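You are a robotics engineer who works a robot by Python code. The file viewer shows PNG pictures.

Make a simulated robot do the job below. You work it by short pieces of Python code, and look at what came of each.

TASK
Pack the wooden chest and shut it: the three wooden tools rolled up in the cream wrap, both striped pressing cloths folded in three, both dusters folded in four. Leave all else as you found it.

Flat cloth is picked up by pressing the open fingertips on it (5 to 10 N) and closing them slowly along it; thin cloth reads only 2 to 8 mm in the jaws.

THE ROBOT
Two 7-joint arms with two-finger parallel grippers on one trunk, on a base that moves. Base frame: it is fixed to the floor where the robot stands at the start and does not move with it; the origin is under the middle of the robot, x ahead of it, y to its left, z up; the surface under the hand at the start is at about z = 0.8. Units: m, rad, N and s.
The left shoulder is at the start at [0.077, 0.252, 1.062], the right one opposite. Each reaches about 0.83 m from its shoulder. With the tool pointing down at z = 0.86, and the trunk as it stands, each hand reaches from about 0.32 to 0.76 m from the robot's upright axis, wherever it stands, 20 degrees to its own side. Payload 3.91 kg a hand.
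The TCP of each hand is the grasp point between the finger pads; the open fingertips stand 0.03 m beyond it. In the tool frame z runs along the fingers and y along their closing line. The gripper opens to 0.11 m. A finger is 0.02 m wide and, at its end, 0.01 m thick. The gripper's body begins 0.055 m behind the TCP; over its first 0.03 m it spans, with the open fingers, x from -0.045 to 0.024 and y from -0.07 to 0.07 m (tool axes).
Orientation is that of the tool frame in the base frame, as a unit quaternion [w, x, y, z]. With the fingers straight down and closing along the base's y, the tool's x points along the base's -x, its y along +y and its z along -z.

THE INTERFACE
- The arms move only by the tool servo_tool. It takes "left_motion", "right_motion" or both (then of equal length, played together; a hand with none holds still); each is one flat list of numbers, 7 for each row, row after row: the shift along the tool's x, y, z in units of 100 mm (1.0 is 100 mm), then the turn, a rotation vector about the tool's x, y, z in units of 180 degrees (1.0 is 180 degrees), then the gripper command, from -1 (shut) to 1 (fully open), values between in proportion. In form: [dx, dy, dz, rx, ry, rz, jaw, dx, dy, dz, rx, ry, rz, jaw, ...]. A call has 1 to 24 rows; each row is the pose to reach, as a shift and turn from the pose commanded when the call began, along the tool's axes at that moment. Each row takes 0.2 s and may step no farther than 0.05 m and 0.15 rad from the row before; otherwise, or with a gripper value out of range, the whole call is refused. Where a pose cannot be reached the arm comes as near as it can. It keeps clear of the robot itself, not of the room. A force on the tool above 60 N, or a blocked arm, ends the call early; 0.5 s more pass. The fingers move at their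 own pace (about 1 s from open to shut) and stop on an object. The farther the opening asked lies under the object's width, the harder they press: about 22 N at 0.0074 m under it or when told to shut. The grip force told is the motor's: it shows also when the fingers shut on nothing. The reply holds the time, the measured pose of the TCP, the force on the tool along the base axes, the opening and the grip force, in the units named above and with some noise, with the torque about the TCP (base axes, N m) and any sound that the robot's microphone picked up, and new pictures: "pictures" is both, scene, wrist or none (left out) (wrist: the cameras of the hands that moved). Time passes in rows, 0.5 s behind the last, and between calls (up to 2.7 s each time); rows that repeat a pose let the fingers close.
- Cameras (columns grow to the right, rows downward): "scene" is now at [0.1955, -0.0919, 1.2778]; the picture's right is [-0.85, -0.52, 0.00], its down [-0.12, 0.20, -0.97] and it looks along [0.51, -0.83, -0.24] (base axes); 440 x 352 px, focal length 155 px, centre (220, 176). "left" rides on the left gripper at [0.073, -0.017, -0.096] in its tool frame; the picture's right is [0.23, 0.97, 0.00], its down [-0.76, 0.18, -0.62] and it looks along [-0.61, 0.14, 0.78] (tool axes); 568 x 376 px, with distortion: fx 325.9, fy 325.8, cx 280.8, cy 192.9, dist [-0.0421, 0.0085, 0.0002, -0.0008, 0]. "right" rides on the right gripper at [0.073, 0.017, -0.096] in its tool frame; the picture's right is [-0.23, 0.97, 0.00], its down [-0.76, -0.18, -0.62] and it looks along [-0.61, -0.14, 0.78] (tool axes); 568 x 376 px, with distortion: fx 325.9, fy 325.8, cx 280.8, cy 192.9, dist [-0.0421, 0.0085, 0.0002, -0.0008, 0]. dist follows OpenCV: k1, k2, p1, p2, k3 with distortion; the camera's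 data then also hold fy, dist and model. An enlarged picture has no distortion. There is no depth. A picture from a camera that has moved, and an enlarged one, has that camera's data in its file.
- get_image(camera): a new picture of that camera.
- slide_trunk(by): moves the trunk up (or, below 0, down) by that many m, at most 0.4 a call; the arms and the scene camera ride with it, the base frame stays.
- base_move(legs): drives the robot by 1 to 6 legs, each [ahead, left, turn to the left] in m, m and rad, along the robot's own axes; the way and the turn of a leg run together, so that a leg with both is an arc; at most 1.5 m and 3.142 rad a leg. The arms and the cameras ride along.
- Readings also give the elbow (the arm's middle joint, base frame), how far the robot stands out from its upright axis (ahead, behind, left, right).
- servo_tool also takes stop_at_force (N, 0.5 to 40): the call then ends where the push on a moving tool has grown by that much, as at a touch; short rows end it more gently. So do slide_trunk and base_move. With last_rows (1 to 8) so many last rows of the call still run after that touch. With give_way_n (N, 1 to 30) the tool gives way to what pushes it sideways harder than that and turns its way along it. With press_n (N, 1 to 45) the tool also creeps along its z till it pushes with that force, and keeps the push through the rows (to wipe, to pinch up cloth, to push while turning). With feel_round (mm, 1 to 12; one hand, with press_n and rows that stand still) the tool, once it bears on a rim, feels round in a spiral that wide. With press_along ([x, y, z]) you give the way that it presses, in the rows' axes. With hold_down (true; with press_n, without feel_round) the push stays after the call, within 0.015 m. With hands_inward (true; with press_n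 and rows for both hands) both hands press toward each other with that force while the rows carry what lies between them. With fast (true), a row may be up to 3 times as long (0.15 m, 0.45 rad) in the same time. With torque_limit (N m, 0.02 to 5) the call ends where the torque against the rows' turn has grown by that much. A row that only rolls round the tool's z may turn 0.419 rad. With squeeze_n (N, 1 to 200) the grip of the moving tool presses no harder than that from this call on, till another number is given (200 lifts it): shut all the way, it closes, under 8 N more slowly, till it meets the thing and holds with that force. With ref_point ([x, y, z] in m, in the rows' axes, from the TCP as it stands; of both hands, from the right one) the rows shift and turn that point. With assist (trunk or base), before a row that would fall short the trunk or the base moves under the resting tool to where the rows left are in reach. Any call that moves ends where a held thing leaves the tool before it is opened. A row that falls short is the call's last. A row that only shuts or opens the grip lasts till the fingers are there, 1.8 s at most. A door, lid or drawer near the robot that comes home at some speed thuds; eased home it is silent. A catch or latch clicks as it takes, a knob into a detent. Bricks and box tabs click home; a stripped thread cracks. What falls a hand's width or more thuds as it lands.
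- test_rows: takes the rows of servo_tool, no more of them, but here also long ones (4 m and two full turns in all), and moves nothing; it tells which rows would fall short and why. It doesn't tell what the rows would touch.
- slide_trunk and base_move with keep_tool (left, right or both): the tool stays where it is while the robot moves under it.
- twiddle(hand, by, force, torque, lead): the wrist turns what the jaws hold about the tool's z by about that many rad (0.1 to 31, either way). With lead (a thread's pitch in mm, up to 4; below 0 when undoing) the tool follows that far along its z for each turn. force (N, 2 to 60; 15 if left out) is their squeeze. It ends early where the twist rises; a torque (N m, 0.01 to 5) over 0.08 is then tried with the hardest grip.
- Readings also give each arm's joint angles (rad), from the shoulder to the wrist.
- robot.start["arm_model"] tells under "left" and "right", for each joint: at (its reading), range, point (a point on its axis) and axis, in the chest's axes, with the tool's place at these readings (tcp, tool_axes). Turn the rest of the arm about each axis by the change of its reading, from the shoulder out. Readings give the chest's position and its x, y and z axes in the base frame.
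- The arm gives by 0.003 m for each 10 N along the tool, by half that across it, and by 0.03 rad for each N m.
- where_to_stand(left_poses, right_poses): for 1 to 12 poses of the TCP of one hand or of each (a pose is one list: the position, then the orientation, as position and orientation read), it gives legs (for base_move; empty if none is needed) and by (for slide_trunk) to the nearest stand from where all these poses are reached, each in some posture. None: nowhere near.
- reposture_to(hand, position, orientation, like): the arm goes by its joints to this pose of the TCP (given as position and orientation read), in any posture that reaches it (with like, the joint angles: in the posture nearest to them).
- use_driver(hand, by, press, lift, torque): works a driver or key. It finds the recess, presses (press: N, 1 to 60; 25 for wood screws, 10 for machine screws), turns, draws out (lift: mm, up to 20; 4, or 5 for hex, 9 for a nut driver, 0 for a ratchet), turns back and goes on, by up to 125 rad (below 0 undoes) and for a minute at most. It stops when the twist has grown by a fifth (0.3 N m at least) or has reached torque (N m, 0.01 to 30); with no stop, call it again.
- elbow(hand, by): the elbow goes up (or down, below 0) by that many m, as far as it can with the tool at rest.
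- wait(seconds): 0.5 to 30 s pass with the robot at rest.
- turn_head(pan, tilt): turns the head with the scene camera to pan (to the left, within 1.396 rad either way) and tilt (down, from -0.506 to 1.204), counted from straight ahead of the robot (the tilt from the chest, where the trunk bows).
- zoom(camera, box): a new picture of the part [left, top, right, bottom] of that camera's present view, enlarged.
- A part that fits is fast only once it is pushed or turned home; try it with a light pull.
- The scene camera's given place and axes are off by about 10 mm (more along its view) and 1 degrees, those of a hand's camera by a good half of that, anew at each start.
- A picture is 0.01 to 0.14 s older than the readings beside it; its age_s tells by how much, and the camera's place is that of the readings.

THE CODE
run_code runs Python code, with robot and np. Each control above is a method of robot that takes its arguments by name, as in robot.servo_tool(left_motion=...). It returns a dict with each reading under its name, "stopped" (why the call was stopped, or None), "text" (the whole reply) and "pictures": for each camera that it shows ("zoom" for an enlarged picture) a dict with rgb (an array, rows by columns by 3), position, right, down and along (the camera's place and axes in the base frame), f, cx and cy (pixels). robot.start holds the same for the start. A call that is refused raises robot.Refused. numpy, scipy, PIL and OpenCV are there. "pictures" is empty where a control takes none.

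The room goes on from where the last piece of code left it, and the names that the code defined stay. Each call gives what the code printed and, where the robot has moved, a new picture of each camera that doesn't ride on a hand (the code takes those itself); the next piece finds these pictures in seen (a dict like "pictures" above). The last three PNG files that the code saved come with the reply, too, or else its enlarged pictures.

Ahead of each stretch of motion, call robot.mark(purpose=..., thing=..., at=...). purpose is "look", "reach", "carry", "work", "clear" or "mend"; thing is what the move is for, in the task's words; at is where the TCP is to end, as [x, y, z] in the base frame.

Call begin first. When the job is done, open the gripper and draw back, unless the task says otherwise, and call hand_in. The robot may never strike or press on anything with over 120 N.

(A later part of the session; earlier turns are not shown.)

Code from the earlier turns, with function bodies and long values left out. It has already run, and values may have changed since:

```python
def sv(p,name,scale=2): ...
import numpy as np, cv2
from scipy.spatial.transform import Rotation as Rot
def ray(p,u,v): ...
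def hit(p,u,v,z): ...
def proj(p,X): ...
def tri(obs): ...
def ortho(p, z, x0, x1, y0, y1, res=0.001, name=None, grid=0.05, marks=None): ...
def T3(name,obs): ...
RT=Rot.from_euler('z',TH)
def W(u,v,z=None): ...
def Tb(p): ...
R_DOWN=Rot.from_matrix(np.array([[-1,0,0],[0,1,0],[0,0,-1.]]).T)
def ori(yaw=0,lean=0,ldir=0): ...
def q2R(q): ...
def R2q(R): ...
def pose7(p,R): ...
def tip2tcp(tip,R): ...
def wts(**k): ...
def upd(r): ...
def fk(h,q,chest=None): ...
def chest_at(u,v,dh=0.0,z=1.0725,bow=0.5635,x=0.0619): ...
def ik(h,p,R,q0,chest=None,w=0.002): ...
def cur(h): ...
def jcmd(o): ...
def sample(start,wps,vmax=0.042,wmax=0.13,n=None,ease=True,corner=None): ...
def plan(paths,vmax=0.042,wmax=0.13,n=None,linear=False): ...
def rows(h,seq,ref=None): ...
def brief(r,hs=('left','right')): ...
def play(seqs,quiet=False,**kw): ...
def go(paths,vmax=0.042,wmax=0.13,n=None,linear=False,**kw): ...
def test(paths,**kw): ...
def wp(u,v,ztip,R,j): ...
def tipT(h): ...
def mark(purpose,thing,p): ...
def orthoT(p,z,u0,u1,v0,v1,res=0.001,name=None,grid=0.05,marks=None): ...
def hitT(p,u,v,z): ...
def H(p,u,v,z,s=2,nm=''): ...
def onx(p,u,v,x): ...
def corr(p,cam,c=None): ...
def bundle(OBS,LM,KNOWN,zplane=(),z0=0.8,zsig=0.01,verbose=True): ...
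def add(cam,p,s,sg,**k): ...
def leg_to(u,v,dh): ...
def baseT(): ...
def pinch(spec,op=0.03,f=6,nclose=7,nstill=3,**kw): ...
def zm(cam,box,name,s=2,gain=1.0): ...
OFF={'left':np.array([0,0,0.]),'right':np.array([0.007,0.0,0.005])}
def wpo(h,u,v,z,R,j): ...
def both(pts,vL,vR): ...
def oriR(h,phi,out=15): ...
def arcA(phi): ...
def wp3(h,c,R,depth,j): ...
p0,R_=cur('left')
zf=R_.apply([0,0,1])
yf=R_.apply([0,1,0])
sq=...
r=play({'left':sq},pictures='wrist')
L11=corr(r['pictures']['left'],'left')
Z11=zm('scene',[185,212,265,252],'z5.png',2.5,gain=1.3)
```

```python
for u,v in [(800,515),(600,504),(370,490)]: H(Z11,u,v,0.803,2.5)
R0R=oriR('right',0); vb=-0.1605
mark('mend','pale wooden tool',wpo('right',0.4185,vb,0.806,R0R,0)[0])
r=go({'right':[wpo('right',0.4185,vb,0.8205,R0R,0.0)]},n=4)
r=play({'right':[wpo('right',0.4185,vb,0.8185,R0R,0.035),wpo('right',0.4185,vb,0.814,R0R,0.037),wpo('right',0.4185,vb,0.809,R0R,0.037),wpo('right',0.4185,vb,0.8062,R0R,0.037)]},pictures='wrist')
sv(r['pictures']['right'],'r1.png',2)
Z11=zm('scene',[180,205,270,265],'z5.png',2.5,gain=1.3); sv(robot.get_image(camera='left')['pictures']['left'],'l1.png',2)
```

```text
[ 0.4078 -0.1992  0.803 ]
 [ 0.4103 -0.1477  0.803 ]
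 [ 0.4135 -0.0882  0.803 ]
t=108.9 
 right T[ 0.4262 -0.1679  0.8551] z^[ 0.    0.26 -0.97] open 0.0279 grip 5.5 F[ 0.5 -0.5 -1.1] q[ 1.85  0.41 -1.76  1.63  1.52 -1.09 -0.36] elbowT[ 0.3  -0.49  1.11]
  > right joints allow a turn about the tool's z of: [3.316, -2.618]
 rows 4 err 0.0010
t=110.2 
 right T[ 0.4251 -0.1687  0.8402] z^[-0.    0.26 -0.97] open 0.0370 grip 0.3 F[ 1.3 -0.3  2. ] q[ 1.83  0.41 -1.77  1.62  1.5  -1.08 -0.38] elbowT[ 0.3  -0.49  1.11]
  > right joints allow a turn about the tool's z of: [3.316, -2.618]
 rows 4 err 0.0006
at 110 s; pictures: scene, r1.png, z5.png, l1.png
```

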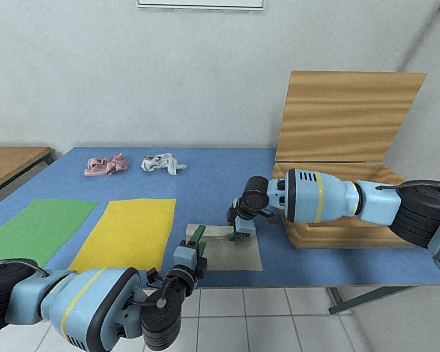

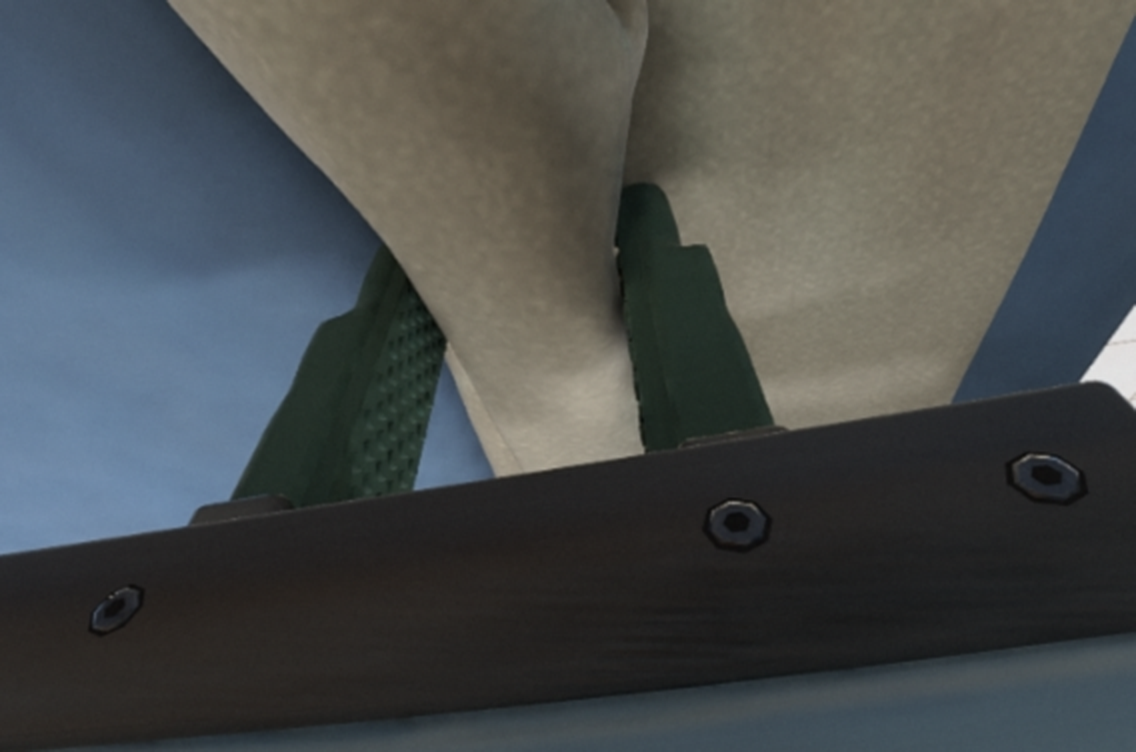

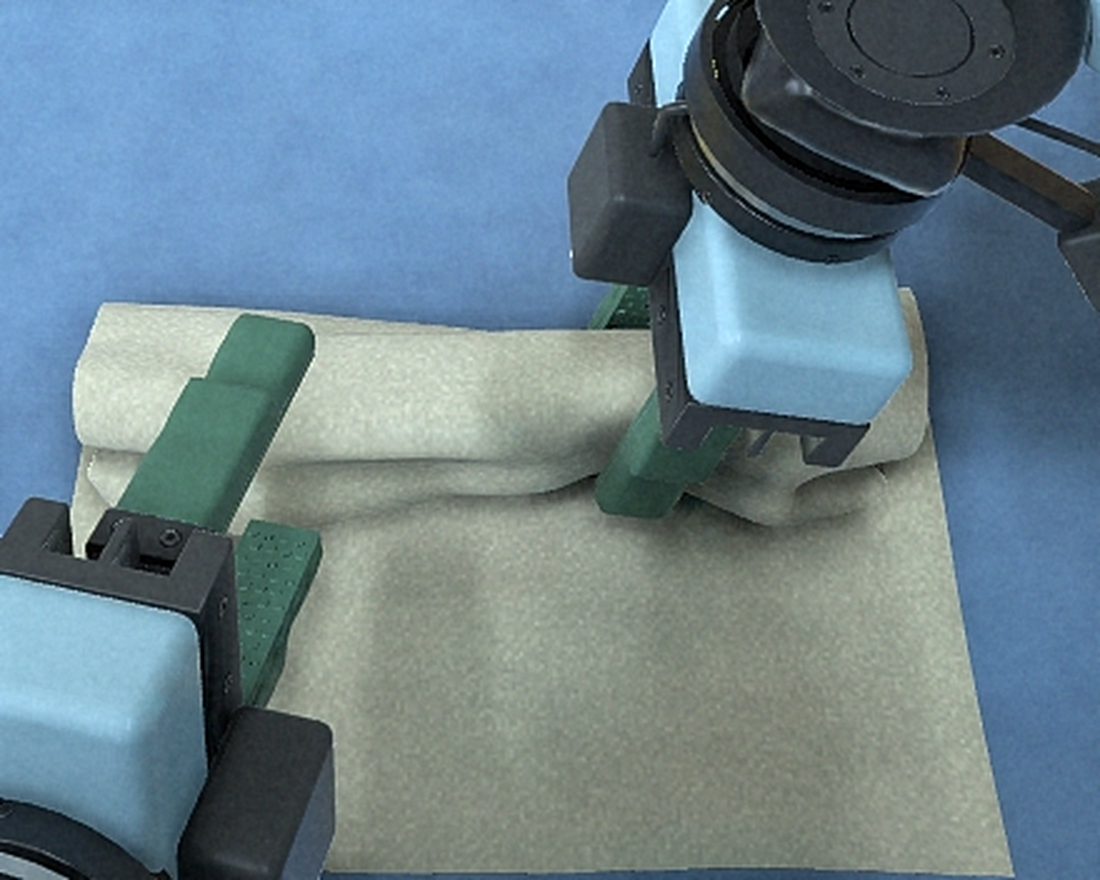

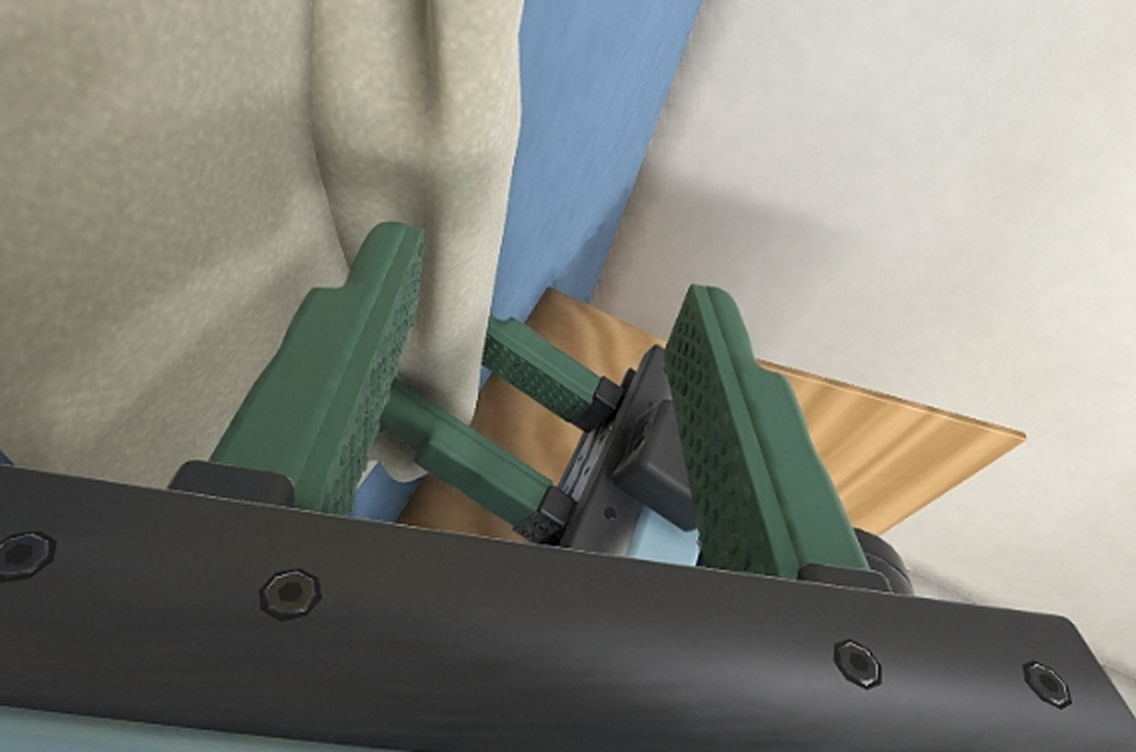

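```python
mark('work','cream wrap',wpo('right',0.41,vb,0.826,oriR('right',70),0)[0])
g=wpo('right',0.4185,vb,0.8072,R0R,0.0)
r=play({'right':[g]*5},squeeze_n=5,pictures='wrist')
sv(r['pictures']['right'],'r1.png',2)
Z11=zm('scene',[180,205,270,265],'z5.png',2.5,gain=1.3)
```

```text
t=111.6 
 right T[ 0.4257 -0.1679  0.8409] z^[-0.01  0.27 -0.96] open 0.0279 grip 5.4 F[ 0.3 -0.1 -0.3] q[ 1.82  0.41 -1.76  1.61  1.51 -1.07 -0.38] elbowT[ 0.3  -0.49  1.1 ]
  > right joints allow a turn about the tool's z of: [3.316, -2.618]
 rows 5 err 0.0005
at 112 s; pictures: scene, r1.png, z5.png
```

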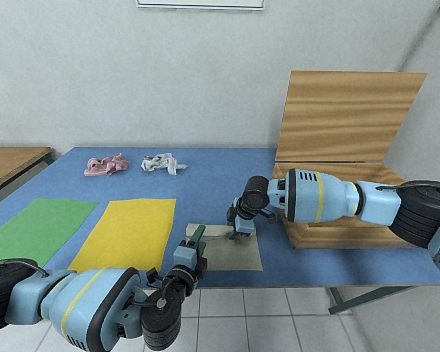

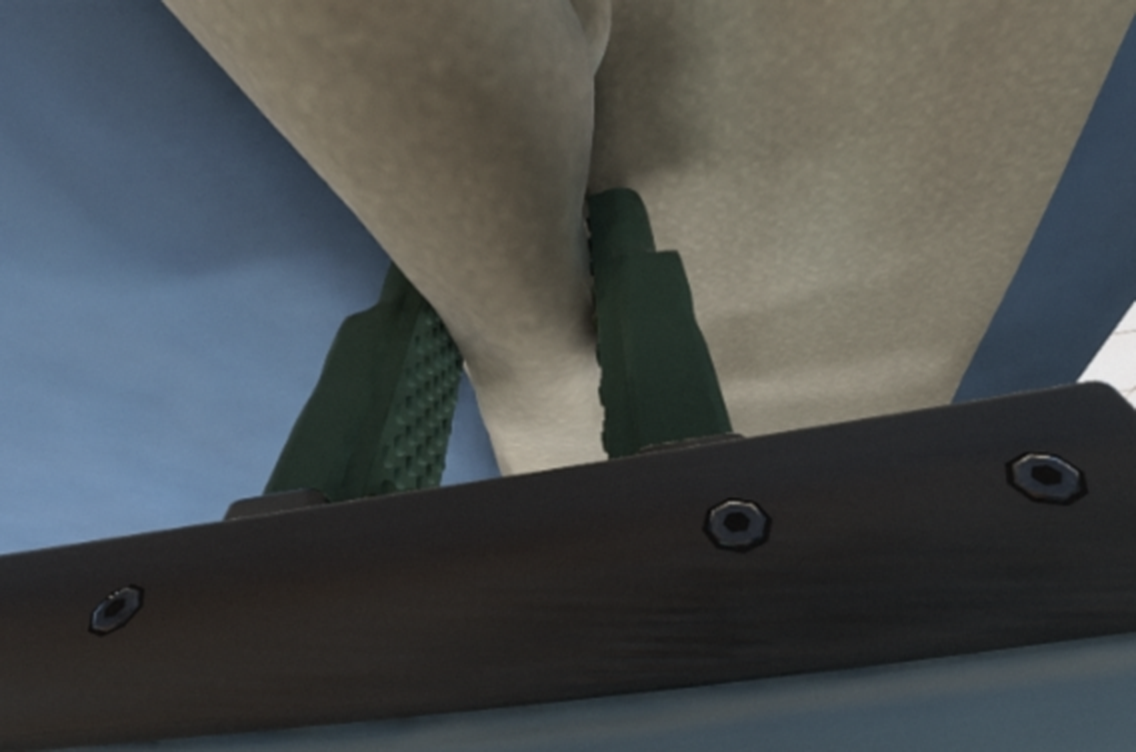

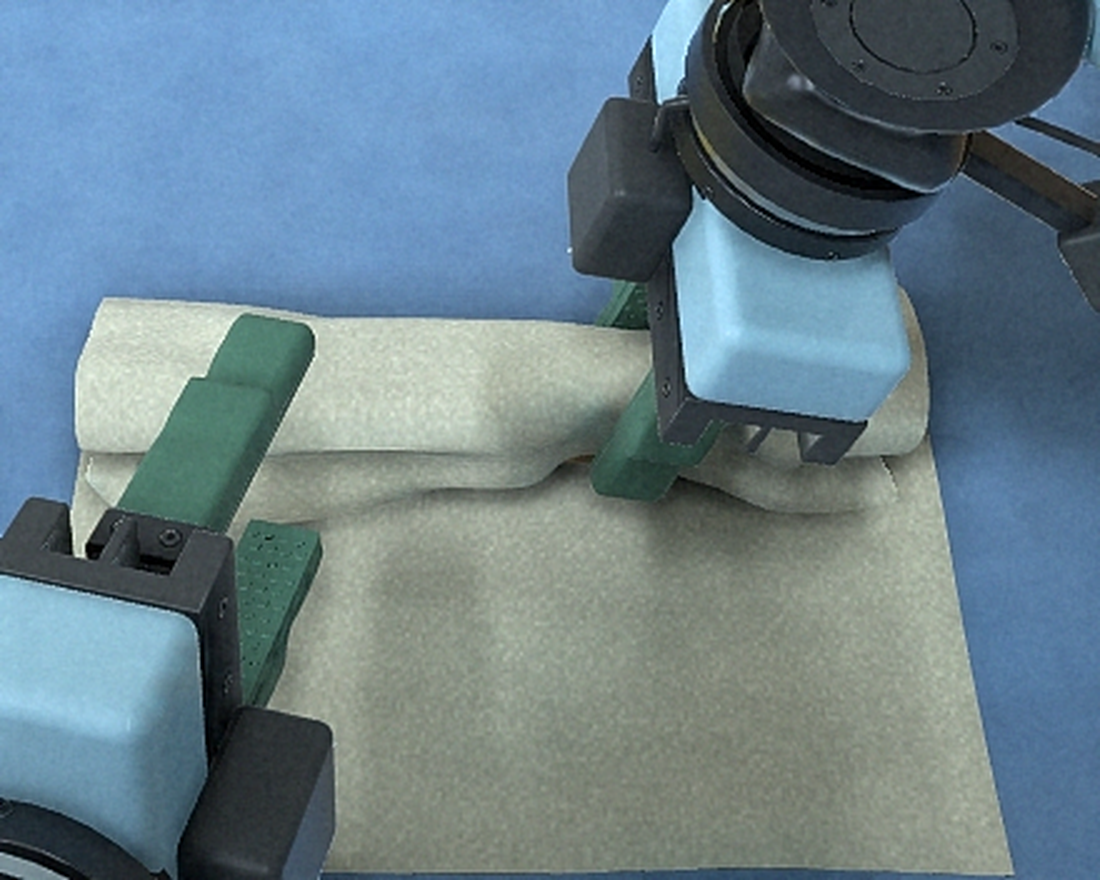

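```python
def arcB(phi,u0=0.4185,u1=0.435,z1=0.832,ph1=68):
    k=phi/ph1; a=np.radians(phi)
    return wpo('right',u0+(u1-u0)*k*k,vb,0.8072+(z1-0.8072)*np.sin(a)/np.sin(np.radians(ph1)),oriR('right',phi),0.0)
VA=-0.085
cA=[0.426,VA,0.836]; RA=oriR('left',-22)
pa={'right':[arcB(p_) for p_ in(17,34,51,68)],'left':[wp(0.385,-0.055,0.885,oriR('left',47),0.06),wp(0.41,-0.055,0.895,oriR('left',24),0.065),wp(0.435,-0.06,0.895,oriR('left',1),0.07),wp3('left',cA,RA,-0.045,0.07)]}
t_=test(pa)
if 'every row is in reach' in t_['text']:
    r=go(pa,pictures='wrist')
    L12=corr(r['pictures']['left'],'left'); sv(r['pictures']['left'],'l1.png',2); sv(r['pictures']['right'],'r1.png',2); zm('scene',[170,190,270,270],'z5.png',2.5,gain=1.2)
```

```text
N 13 every row is in reach
t=114.7 
 right T[ 0.4142 -0.1687  0.848 ] z^[ 0.9   0.25 -0.36] open 0.0279 grip 5.9 F[-0.4  0.  -0.7] q[ 1.62  0.44 -2.02  2.02 -0.28 -1.38  0.4 ] elbowT[ 0.27 -0.5   1.04]
 left T[ 0.4528 -0.0665  0.9032] z^[-0.37 -0.26 -0.89] open 0.0701 grip 0.1 F[0.2 0.2 0.1] q[ 1.65  0.32 -1.27  1.24  1.67 -1.66 -0.61] elbowT[0.3  0.2  1.06]
  > left joints allow a turn about the tool's z of: [2.269, -3.665]
  > right joints allow a turn about the tool's z of: [4.189, -4.014]
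 rows 13 err 0.0010
at 116 s; pictures: scene, l1.png, r1.png, z5.png
```

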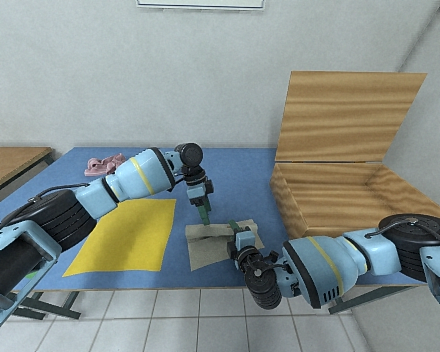

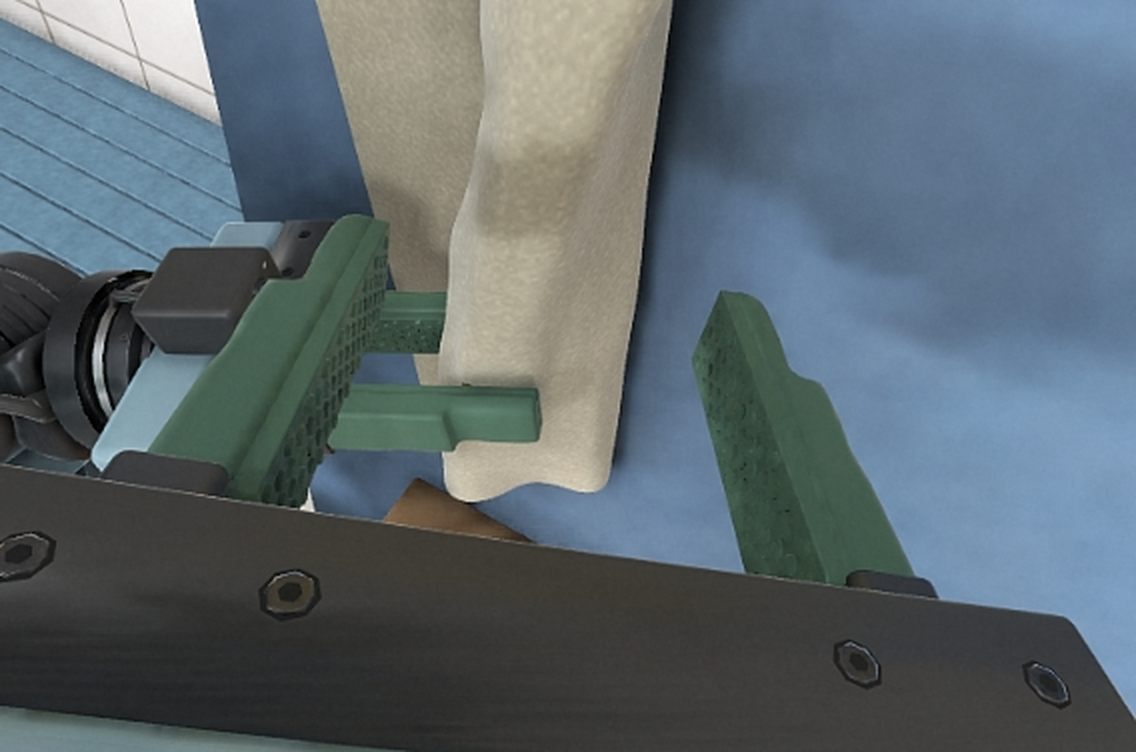

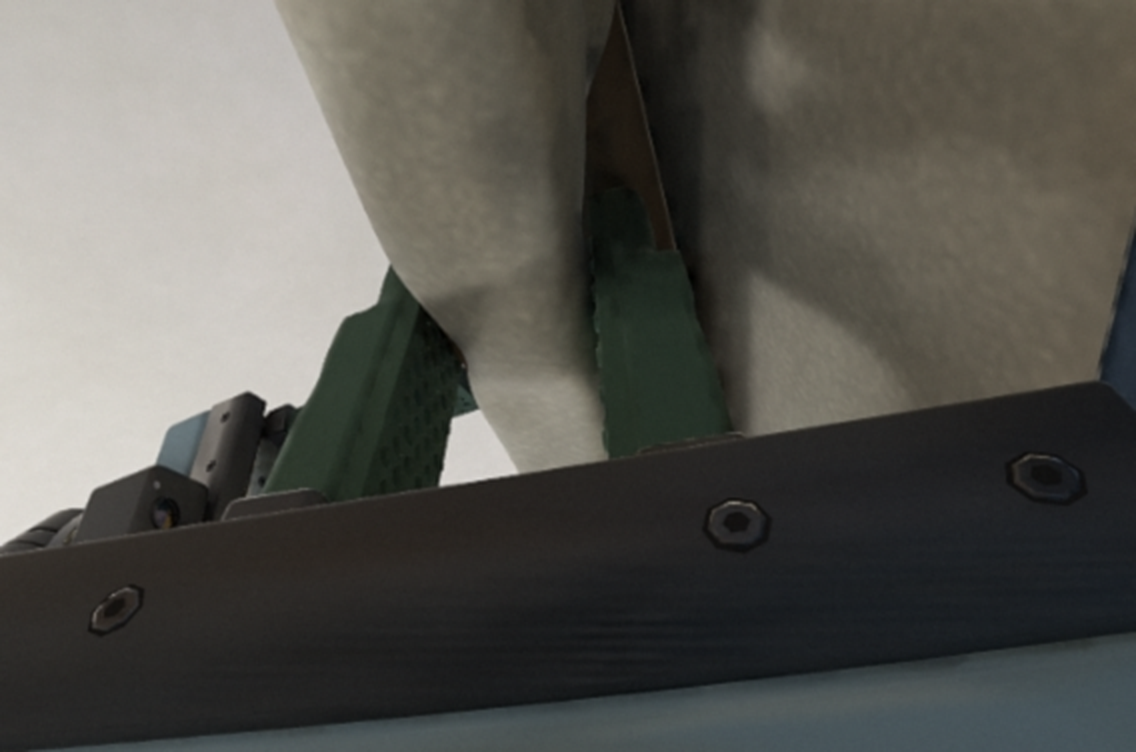

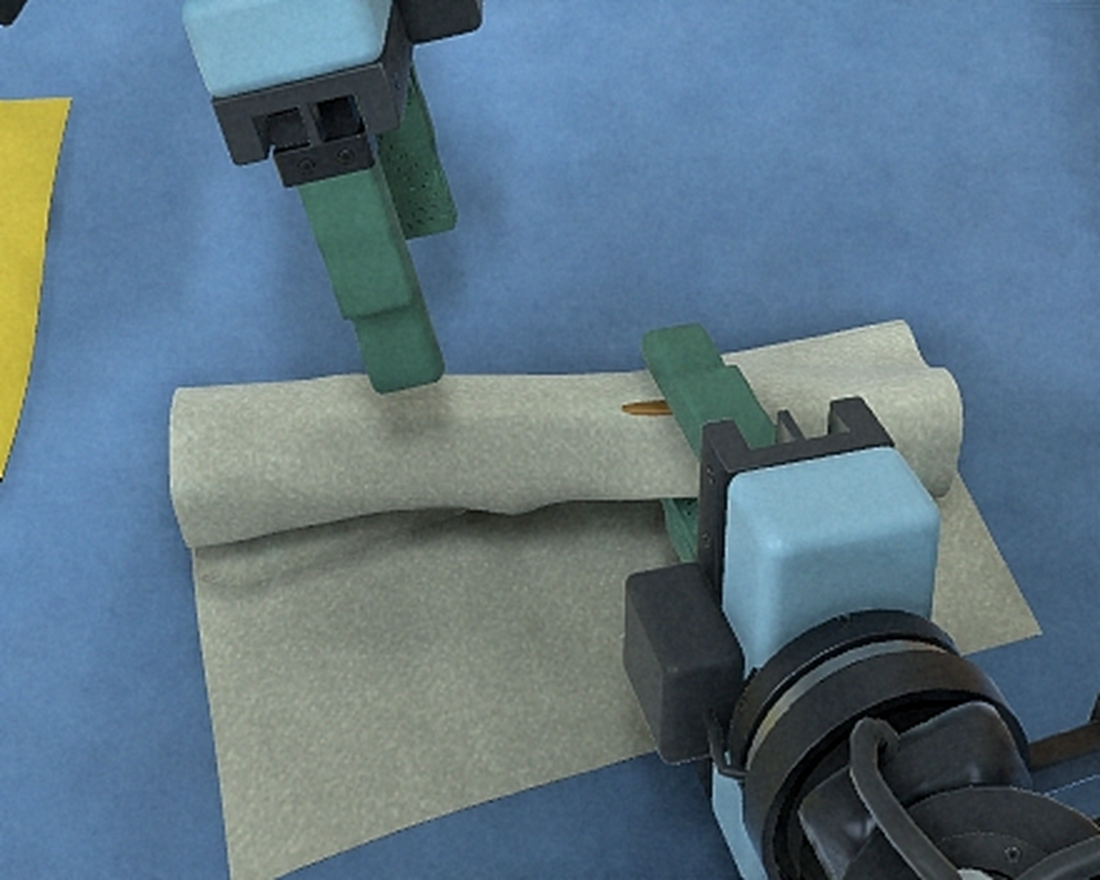

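```python
for u,v,z in [(672,0,.808),(655,140,.808),(638,300,.808),(610,480,.808),(480,0,.835),(476,140,.835),(447,300,.835),(318,0,.801),(370,210,.801)]: H(L12,u,v,z)
Zs=zm('scene',[175,205,275,285],'z5.png',2.5,gain=1.2)
orthoT(Zs,0.801,0.27,0.52,-0.3,0.05,res=0.0004,name='o.png',grid=0.02)
```

```text
[ 0.4327 -0.0357  0.808 ]
 [ 0.4407 -0.0709  0.808 ]
 [ 0.4545 -0.1278  0.808 ]
 [ 0.4773 -0.2391  0.808 ]
 [ 0.396  -0.0418  0.835 ]
 [ 0.3994 -0.0772  0.835 ]
 [ 0.3959 -0.143   0.835 ]
 [ 0.3211 -0.0801  0.801 ]
 [ 0.3395 -0.1561  0.801 ]
at 116 s; pictures: z5.png, o.png
```

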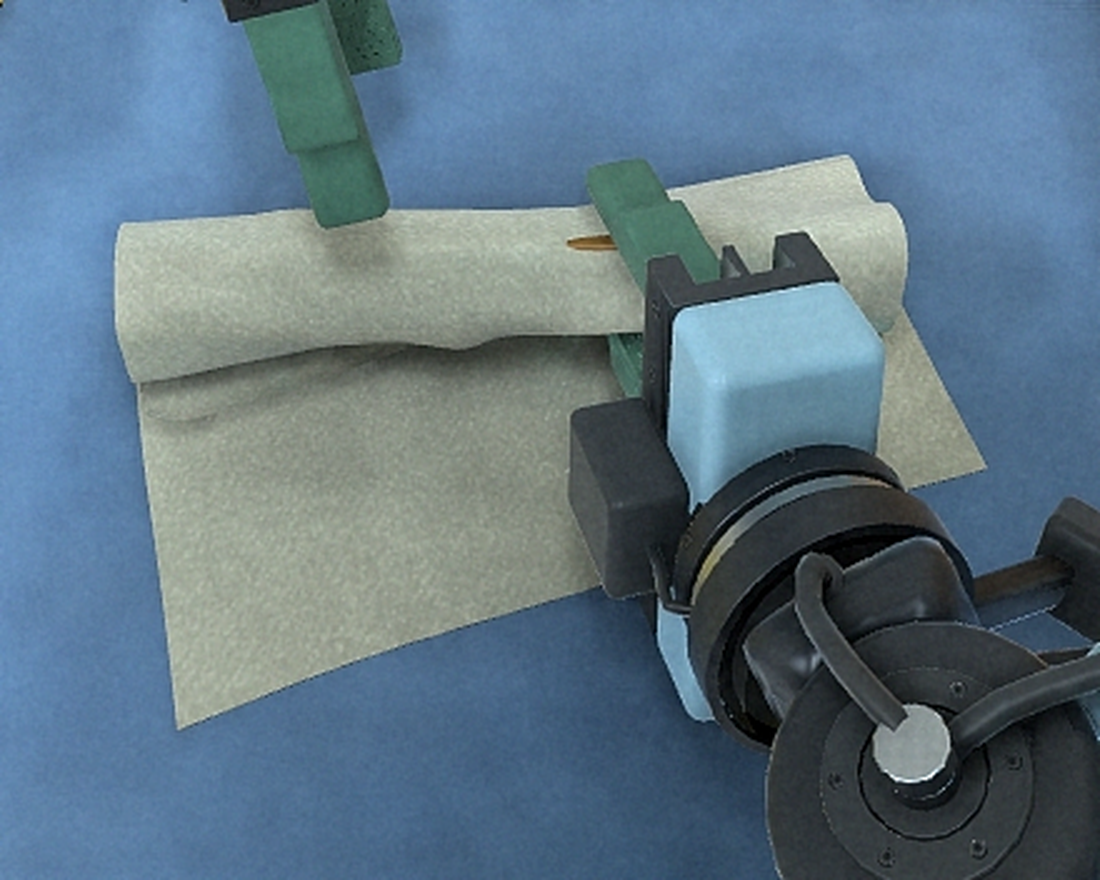

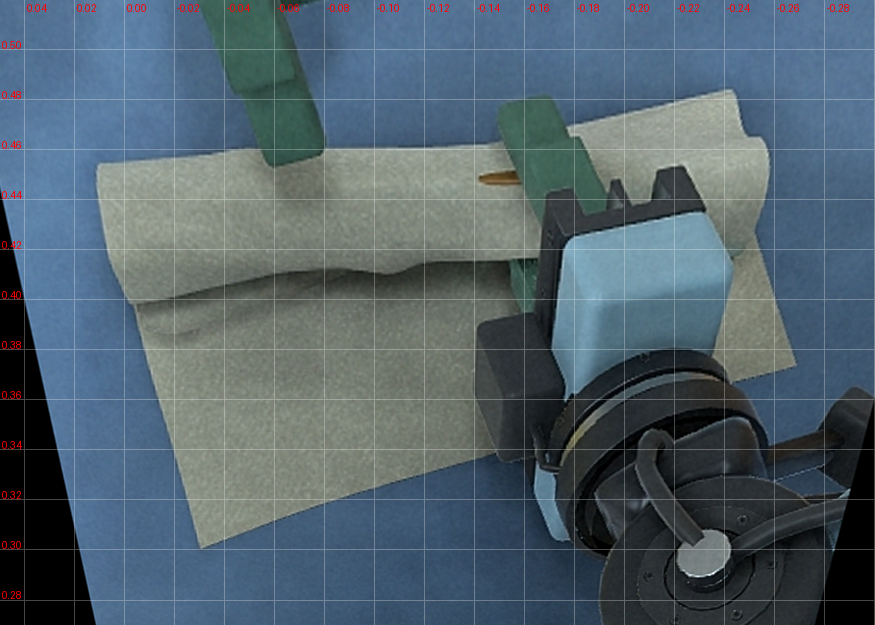

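```python
def oriR(h,phi,out=15,yaw=0):
    s=1 if h=='left' else -1
    return RT*Rot.from_euler('z',np.radians(yaw))*Rot.from_euler('y',np.radians(-phi))*Rot.from_euler('x',np.radians(-s*out))*Rot.from_euler('z',np.radians(-90*s))*R_DOWN
YW=13
RA=oriR('left',-5,yaw=YW); RB2=oriR('right',62,yaw=YW)
mark('mend','cream wrap',wp(0.409,-0.079,0.811,RA,0)[0])
pa={'right':[wpo('right',0.4335,-0.158,0.8305,oriR('right',65,yaw=YW*0.7),0.0),wpo('right',0.433,-0.157,0.8275,RB2,0.0),wpo('right',0.433,-0.157,0.8275,RB2,0.0)],
    'left':[wp(0.42,-0.072,0.875,oriR('left',-10,yaw=YW*0.7),0.088),wp(0.412,-0.072,0.86,RA,0.088),wp(0.412,-0.072,0.859,RA,0.088)]}
r=go(pa,pictures='wrist')
L12=corr(r['pictures']['left'],'left'); sv(r['pictures']['left'],'l1.png',2); zm('scene',[170,190,270,270],'z5.png',2.5,gain=1.2)
```

```text
t=116.8 
 right T[ 0.4174 -0.1703  0.8459] z^[ 0.77  0.45 -0.45] open 0.0281 grip 5.5 F[-0.3  0.4 -0.7] q[ 1.72  0.54 -2.07  2.04 -0.22 -1.02  0.37] elbowT[ 0.27 -0.53  1.07]
 left T[ 0.4126 -0.0634  0.887 ] z^[-0.02 -0.27 -0.96] open 0.0872 grip 0.0 F[ 0.3 -0.7 -0.3] q[ 1.6   0.52 -1.35  1.76  1.36 -1.4  -0.14] elbowT[0.28 0.26 1.06]
  > left joints allow a turn about the tool's z of: [2.793, -3.316]
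  > right joints allow a turn about the tool's z of: [4.712, -3.84]
 rows 3 err 0.0010
at 117 s; pictures: scene, l1.png, z5.png
```

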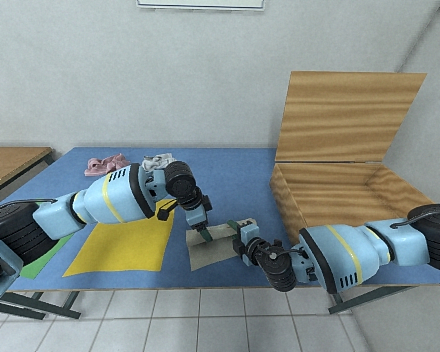

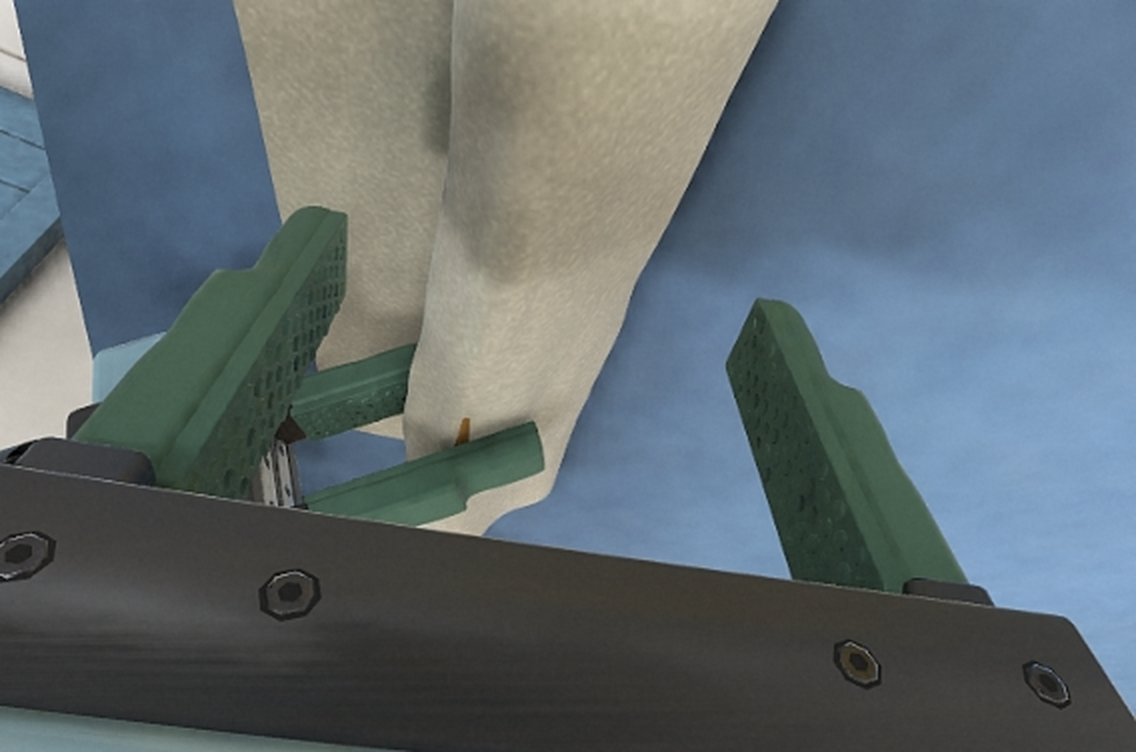

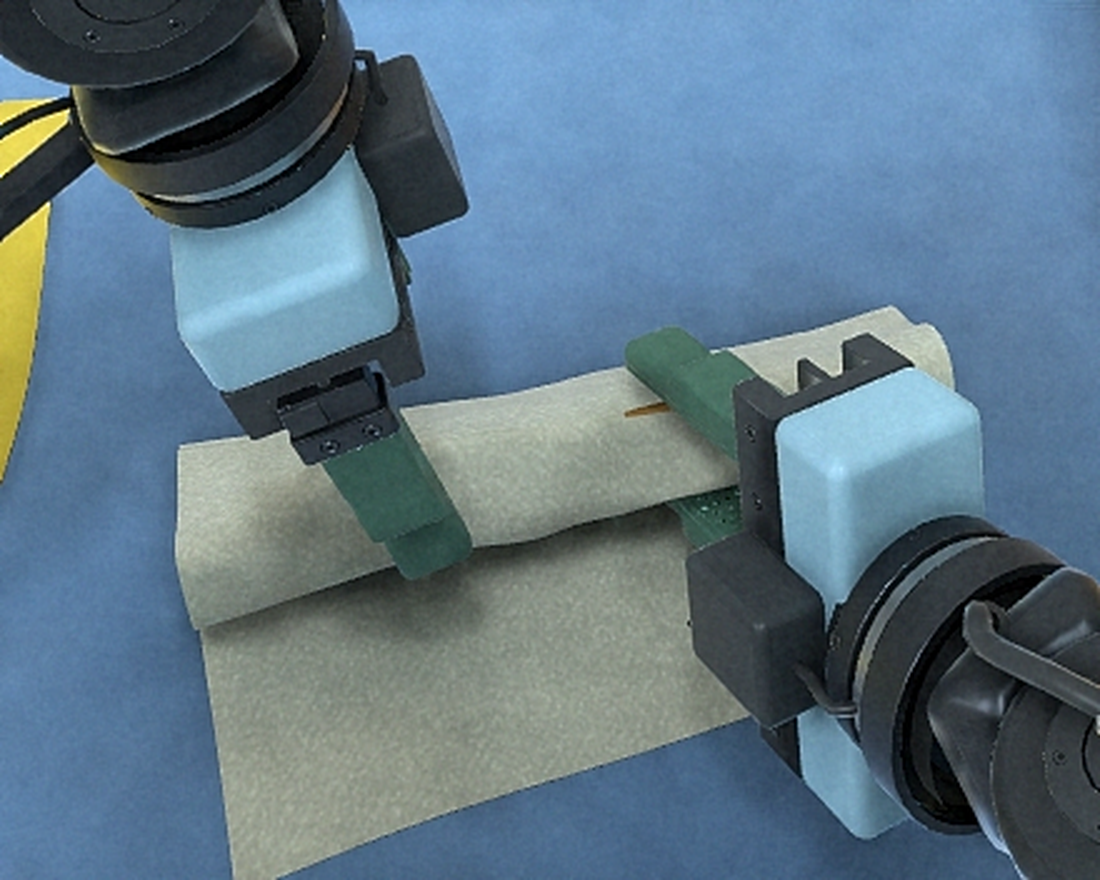

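```python
fa=[H(L12,u,v,z) for u,v,z in [(778,0,.81),(640,280,.81),(548,495,.81)]]; ne=[H(L12,u,v,z) for u,v,z in [(453,0,.825),(445,180,.83),(412,370,.83)]]
va=-0.088
uf=np.interp(-(va+0.006),[-x[1] for x in fa],[x[0] for x in fa]); un=np.interp(-(va-0.006),[-x[1] for x in ne],[x[0] for x in ne]); print(uf,un)
uc=(uf+un)/2
r=go({'left':[wp(uc,va+0.006,0.84,RA,0.08),wp(uc,va,0.811,RA,0.076),wp(uc,va,0.8095,RA,0.060)]},vmax=0.02)
p0,R_=cur('right'); zf=R_.apply([0,0,1]); yf=-R_.apply([0,1,0]); print(RT.inv().apply(yf))
sq=[(p0+0.002*yf,R_,0.036),(p0+0.005*yf,R_,0.040),(p0+0.005*yf-0.012*zf,R_,0.040),(p0+0.005*yf-0.03*zf,R_,0.040),(p0+0.007*yf-0.05*zf,R_,0.040),(p0+0.012*yf-0.07*zf,R_,0.040)]
r=play({'right':sq},pictures='wrist'); sv(r['pictures']['right'],'r1.png',2)
g=wp(uc,va,0.8085,RA,0.0)
r=play({'left':[g]*7},squeeze_n=5,pictures='wrist')
sv(r['pictures']['left'],'l1.png',2); zm('scene',[170,190,270,270],'z5.png',2.5,gain=1.2)
```

```text
[ 0.4295 -0.0134  0.81  ]
 [ 0.446  -0.0963  0.81  ]
 [ 0.4813 -0.2401  0.81  ]
 [ 0.3699 -0.0403  0.825 ]
 [ 0.3818 -0.0782  0.83  ]
 [ 0.395  -0.1567  0.83  ]
0.4431740402744642 0.384431432005156
t=118.4 
 left T[ 0.4147 -0.0799  0.8392] z^[-0.03 -0.27 -0.96] open 0.0602 grip 0.2 F[ 0.1 -0.7 -0.2] q[ 1.53  0.46 -1.39  1.66  1.3  -1.33 -0.18] elbowT[0.28 0.24 1.03]
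  > left joints allow a turn about the tool's z of: [2.793, -3.665]
 rows 4 err 0.0009
[0.45622841 0.10923702 0.88313244]
t=120.0 
 right T[ 0.3687 -0.2007  0.888 ] z^[ 0.77  0.45 -0.45] open 0.0401 grip 0.0 F[ 0.   0.5 -0.1] q[ 1.78  0.67 -2.1   2.3  -0.21 -1.13  0.32] elbowT[ 0.25 -0.57  1.09]
  > right joints allow a turn about the tool's z of: [4.712, -3.84]
 rows 6 err 0.0008
t=121.5 
 left T[ 0.4148 -0.0799  0.837 ] z^[-0.02 -0.27 -0.96] open 0.0446 grip 4.3 F[ 0.4 -0.8 -0.1] q[ 1.53  0.46 -1.39  1.66  1.29 -1.33 -0.17] elbowT[0.28 0.24 1.03]
  > left joints allow a turn about the tool's z of: [2.793, -3.665]
 rows 7 err 0.0005
at 122 s; pictures: scene, r1.png, l1.png, z5.png
```

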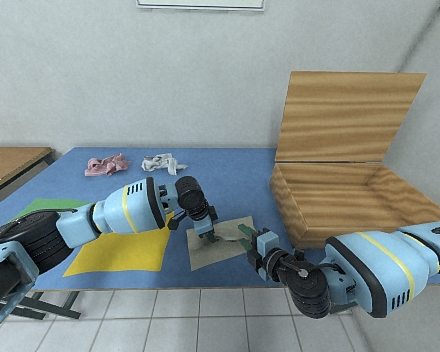

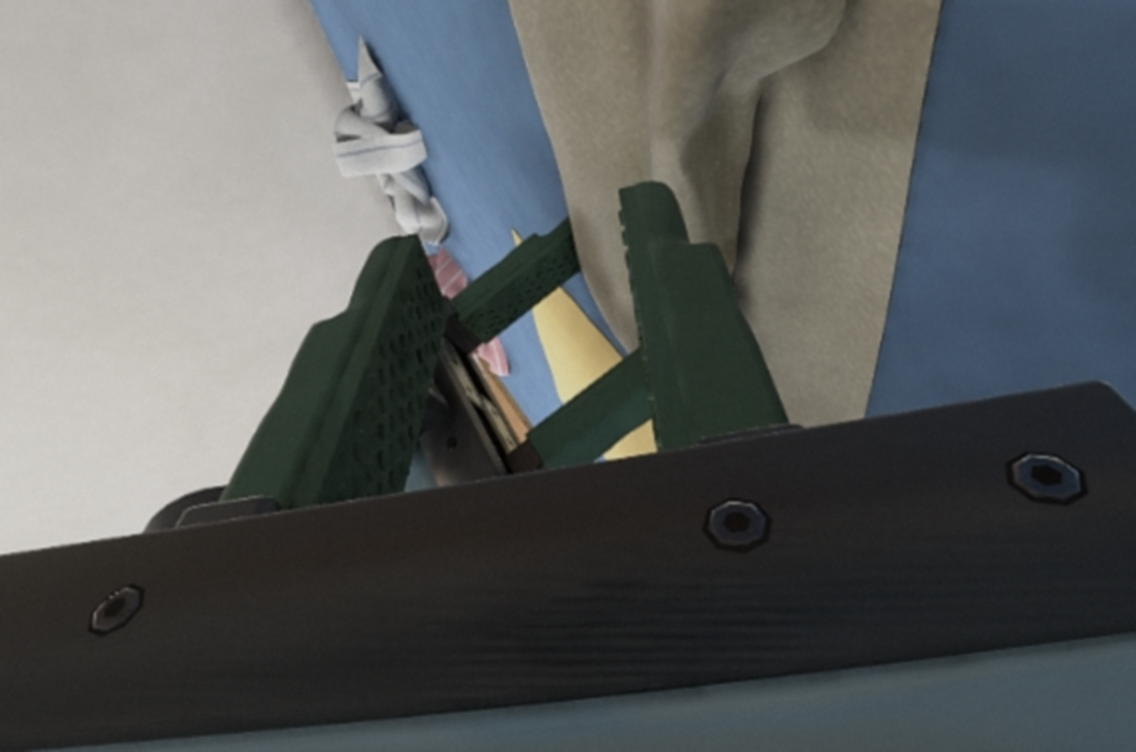

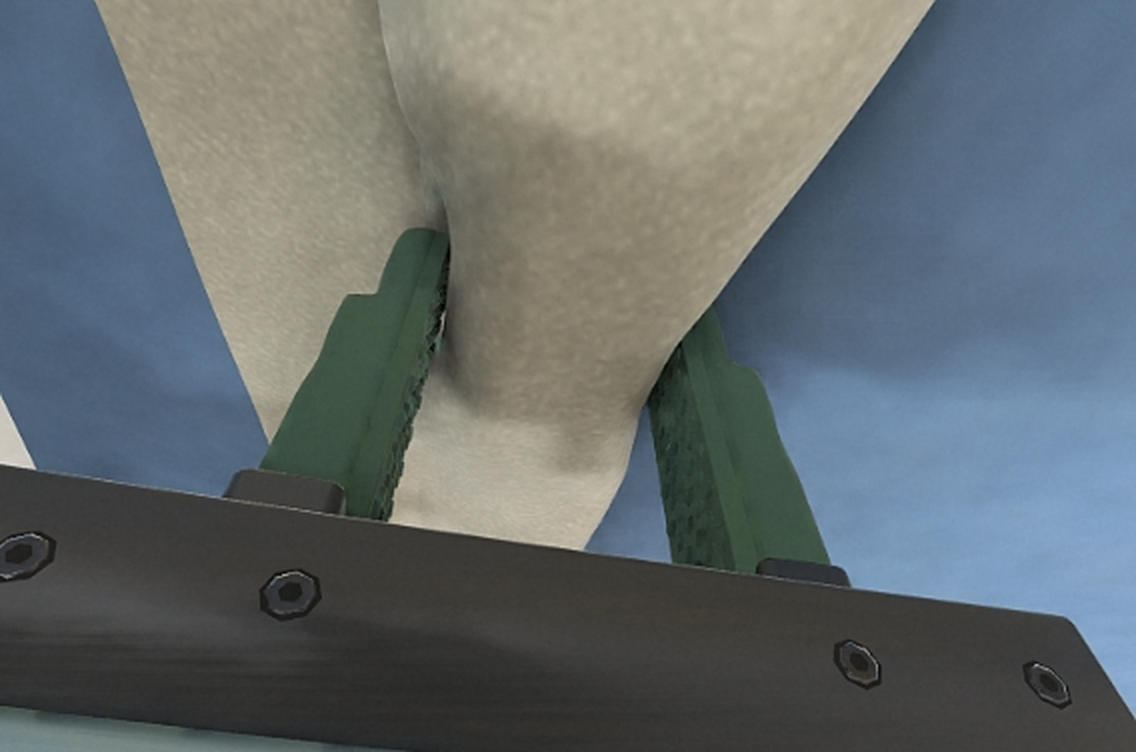

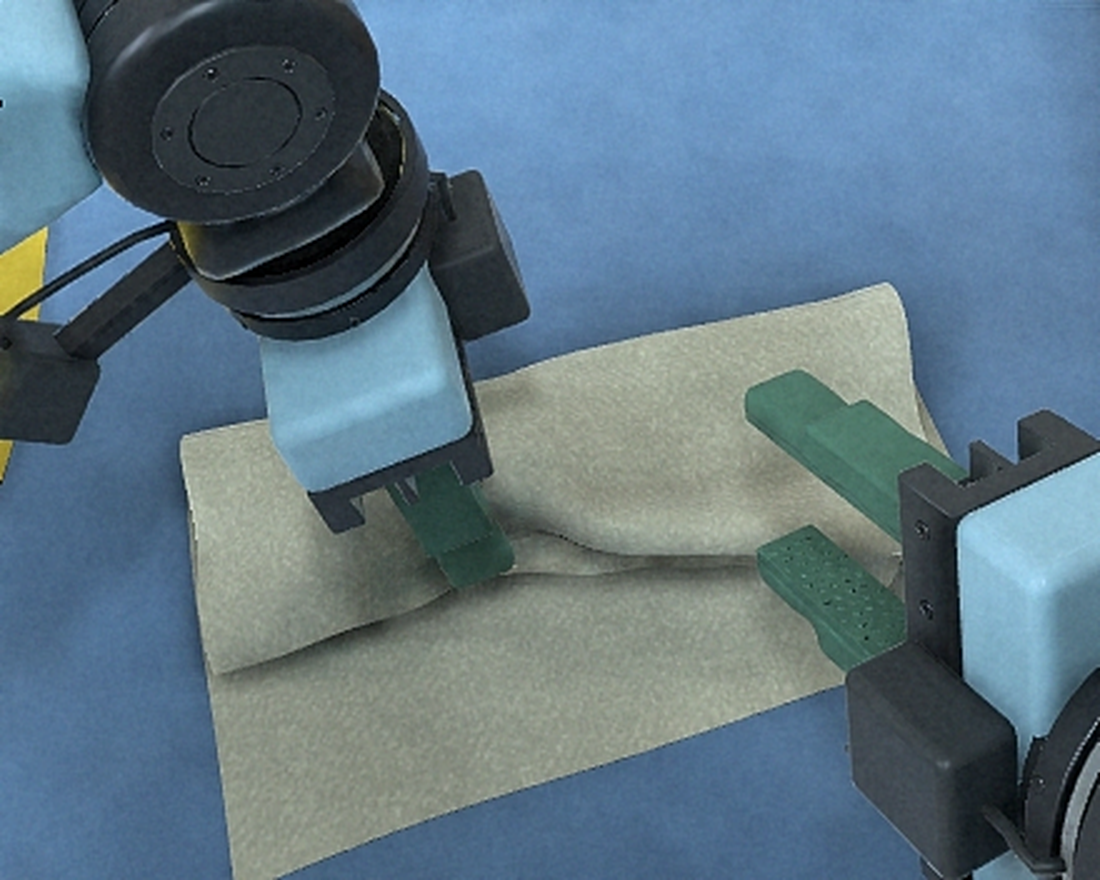

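```python
nv=np.array([-np.cos(np.radians(YW)),-np.sin(np.radians(YW))]); av=np.array([-nv[1],nv[0]]); print(nv,av)
t0=tipT('left')
def arcA(phi,d=0.0275,z1=0.834,p0=-5,p1=68):
    k=(phi-p0)/(p1-p0); a=np.radians(max(phi,0))
    c=t0[:2]+nv*d*k**1.3
    return wp(c[0],c[1],max(t0[2],0.806+(z1-0.806)*np.sin(a)/np.sin(np.radians(p1))),oriR('left',phi,yaw=YW),0.0)
cB=np.r_[t0[:2]+nv*0.0315+av*0.075,0.8355]; RB=oriR('right',-22,yaw=YW); print(cB)
pa={'left':[arcA(p_) for p_ in(13,31,50,68)],'right':[wpo('right',0.39,-0.20,0.885,oriR('right',42,yaw=YW),0.05),wpo('right',0.405,-0.20,0.90,oriR('right',21,yaw=YW),0.06),wpo('right',0.42,-0.19,0.90,oriR('right',0,yaw=YW),0.07),wp3('right',cB,RB,-0.05,0.07)]}
t_=test(pa)
mark('work','cream wrap',pa['left'][-1][0])
if 'every row is in reach' in t_['text']:
    r=go(pa,pictures='wrist')
    R12=corr(r['pictures']['right'],'right'); sv(r['pictures']['left'],'l1.png',2); sv(r['pictures']['right'],'r1.png',2); zm('scene',[170,195,270,275],'z5.png',2.5,gain=1.2)
```

```text
[-0.97437006 -0.22495105] [ 0.22495105 -0.97437006]
[ 0.40022936 -0.16819395  0.8355    ]
N 12 every row is in reach
t=124.4 
 left T[ 0.3589 -0.0926  0.8454] z^[ 0.93 -0.05 -0.36] open 0.0416 grip 3.9 F[ 0.2 -3.7 -1.2] q[ 1.46  0.33 -1.96  2.08 -0.3  -1.79  0.4 ] elbowT[0.27 0.2  0.99]
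 right T[ 0.4401 -0.1814  0.9128] z^[-0.42  0.17 -0.89] open 0.0701 grip 0.0 F[ 0.3 -0.9 -0.8] q[ 2.08  0.22 -2.01  1.2   2.28 -1.37 -0.96] elbowT[ 0.32 -0.43  1.18]
  > left joints allow a turn about the tool's z of: [4.189, -3.665]
  > right joints allow a turn about the tool's z of: [4.189, -2.094]
 rows 12 err 0.0008
at 124 s; pictures: scene, l1.png, r1.png, z5.png
```

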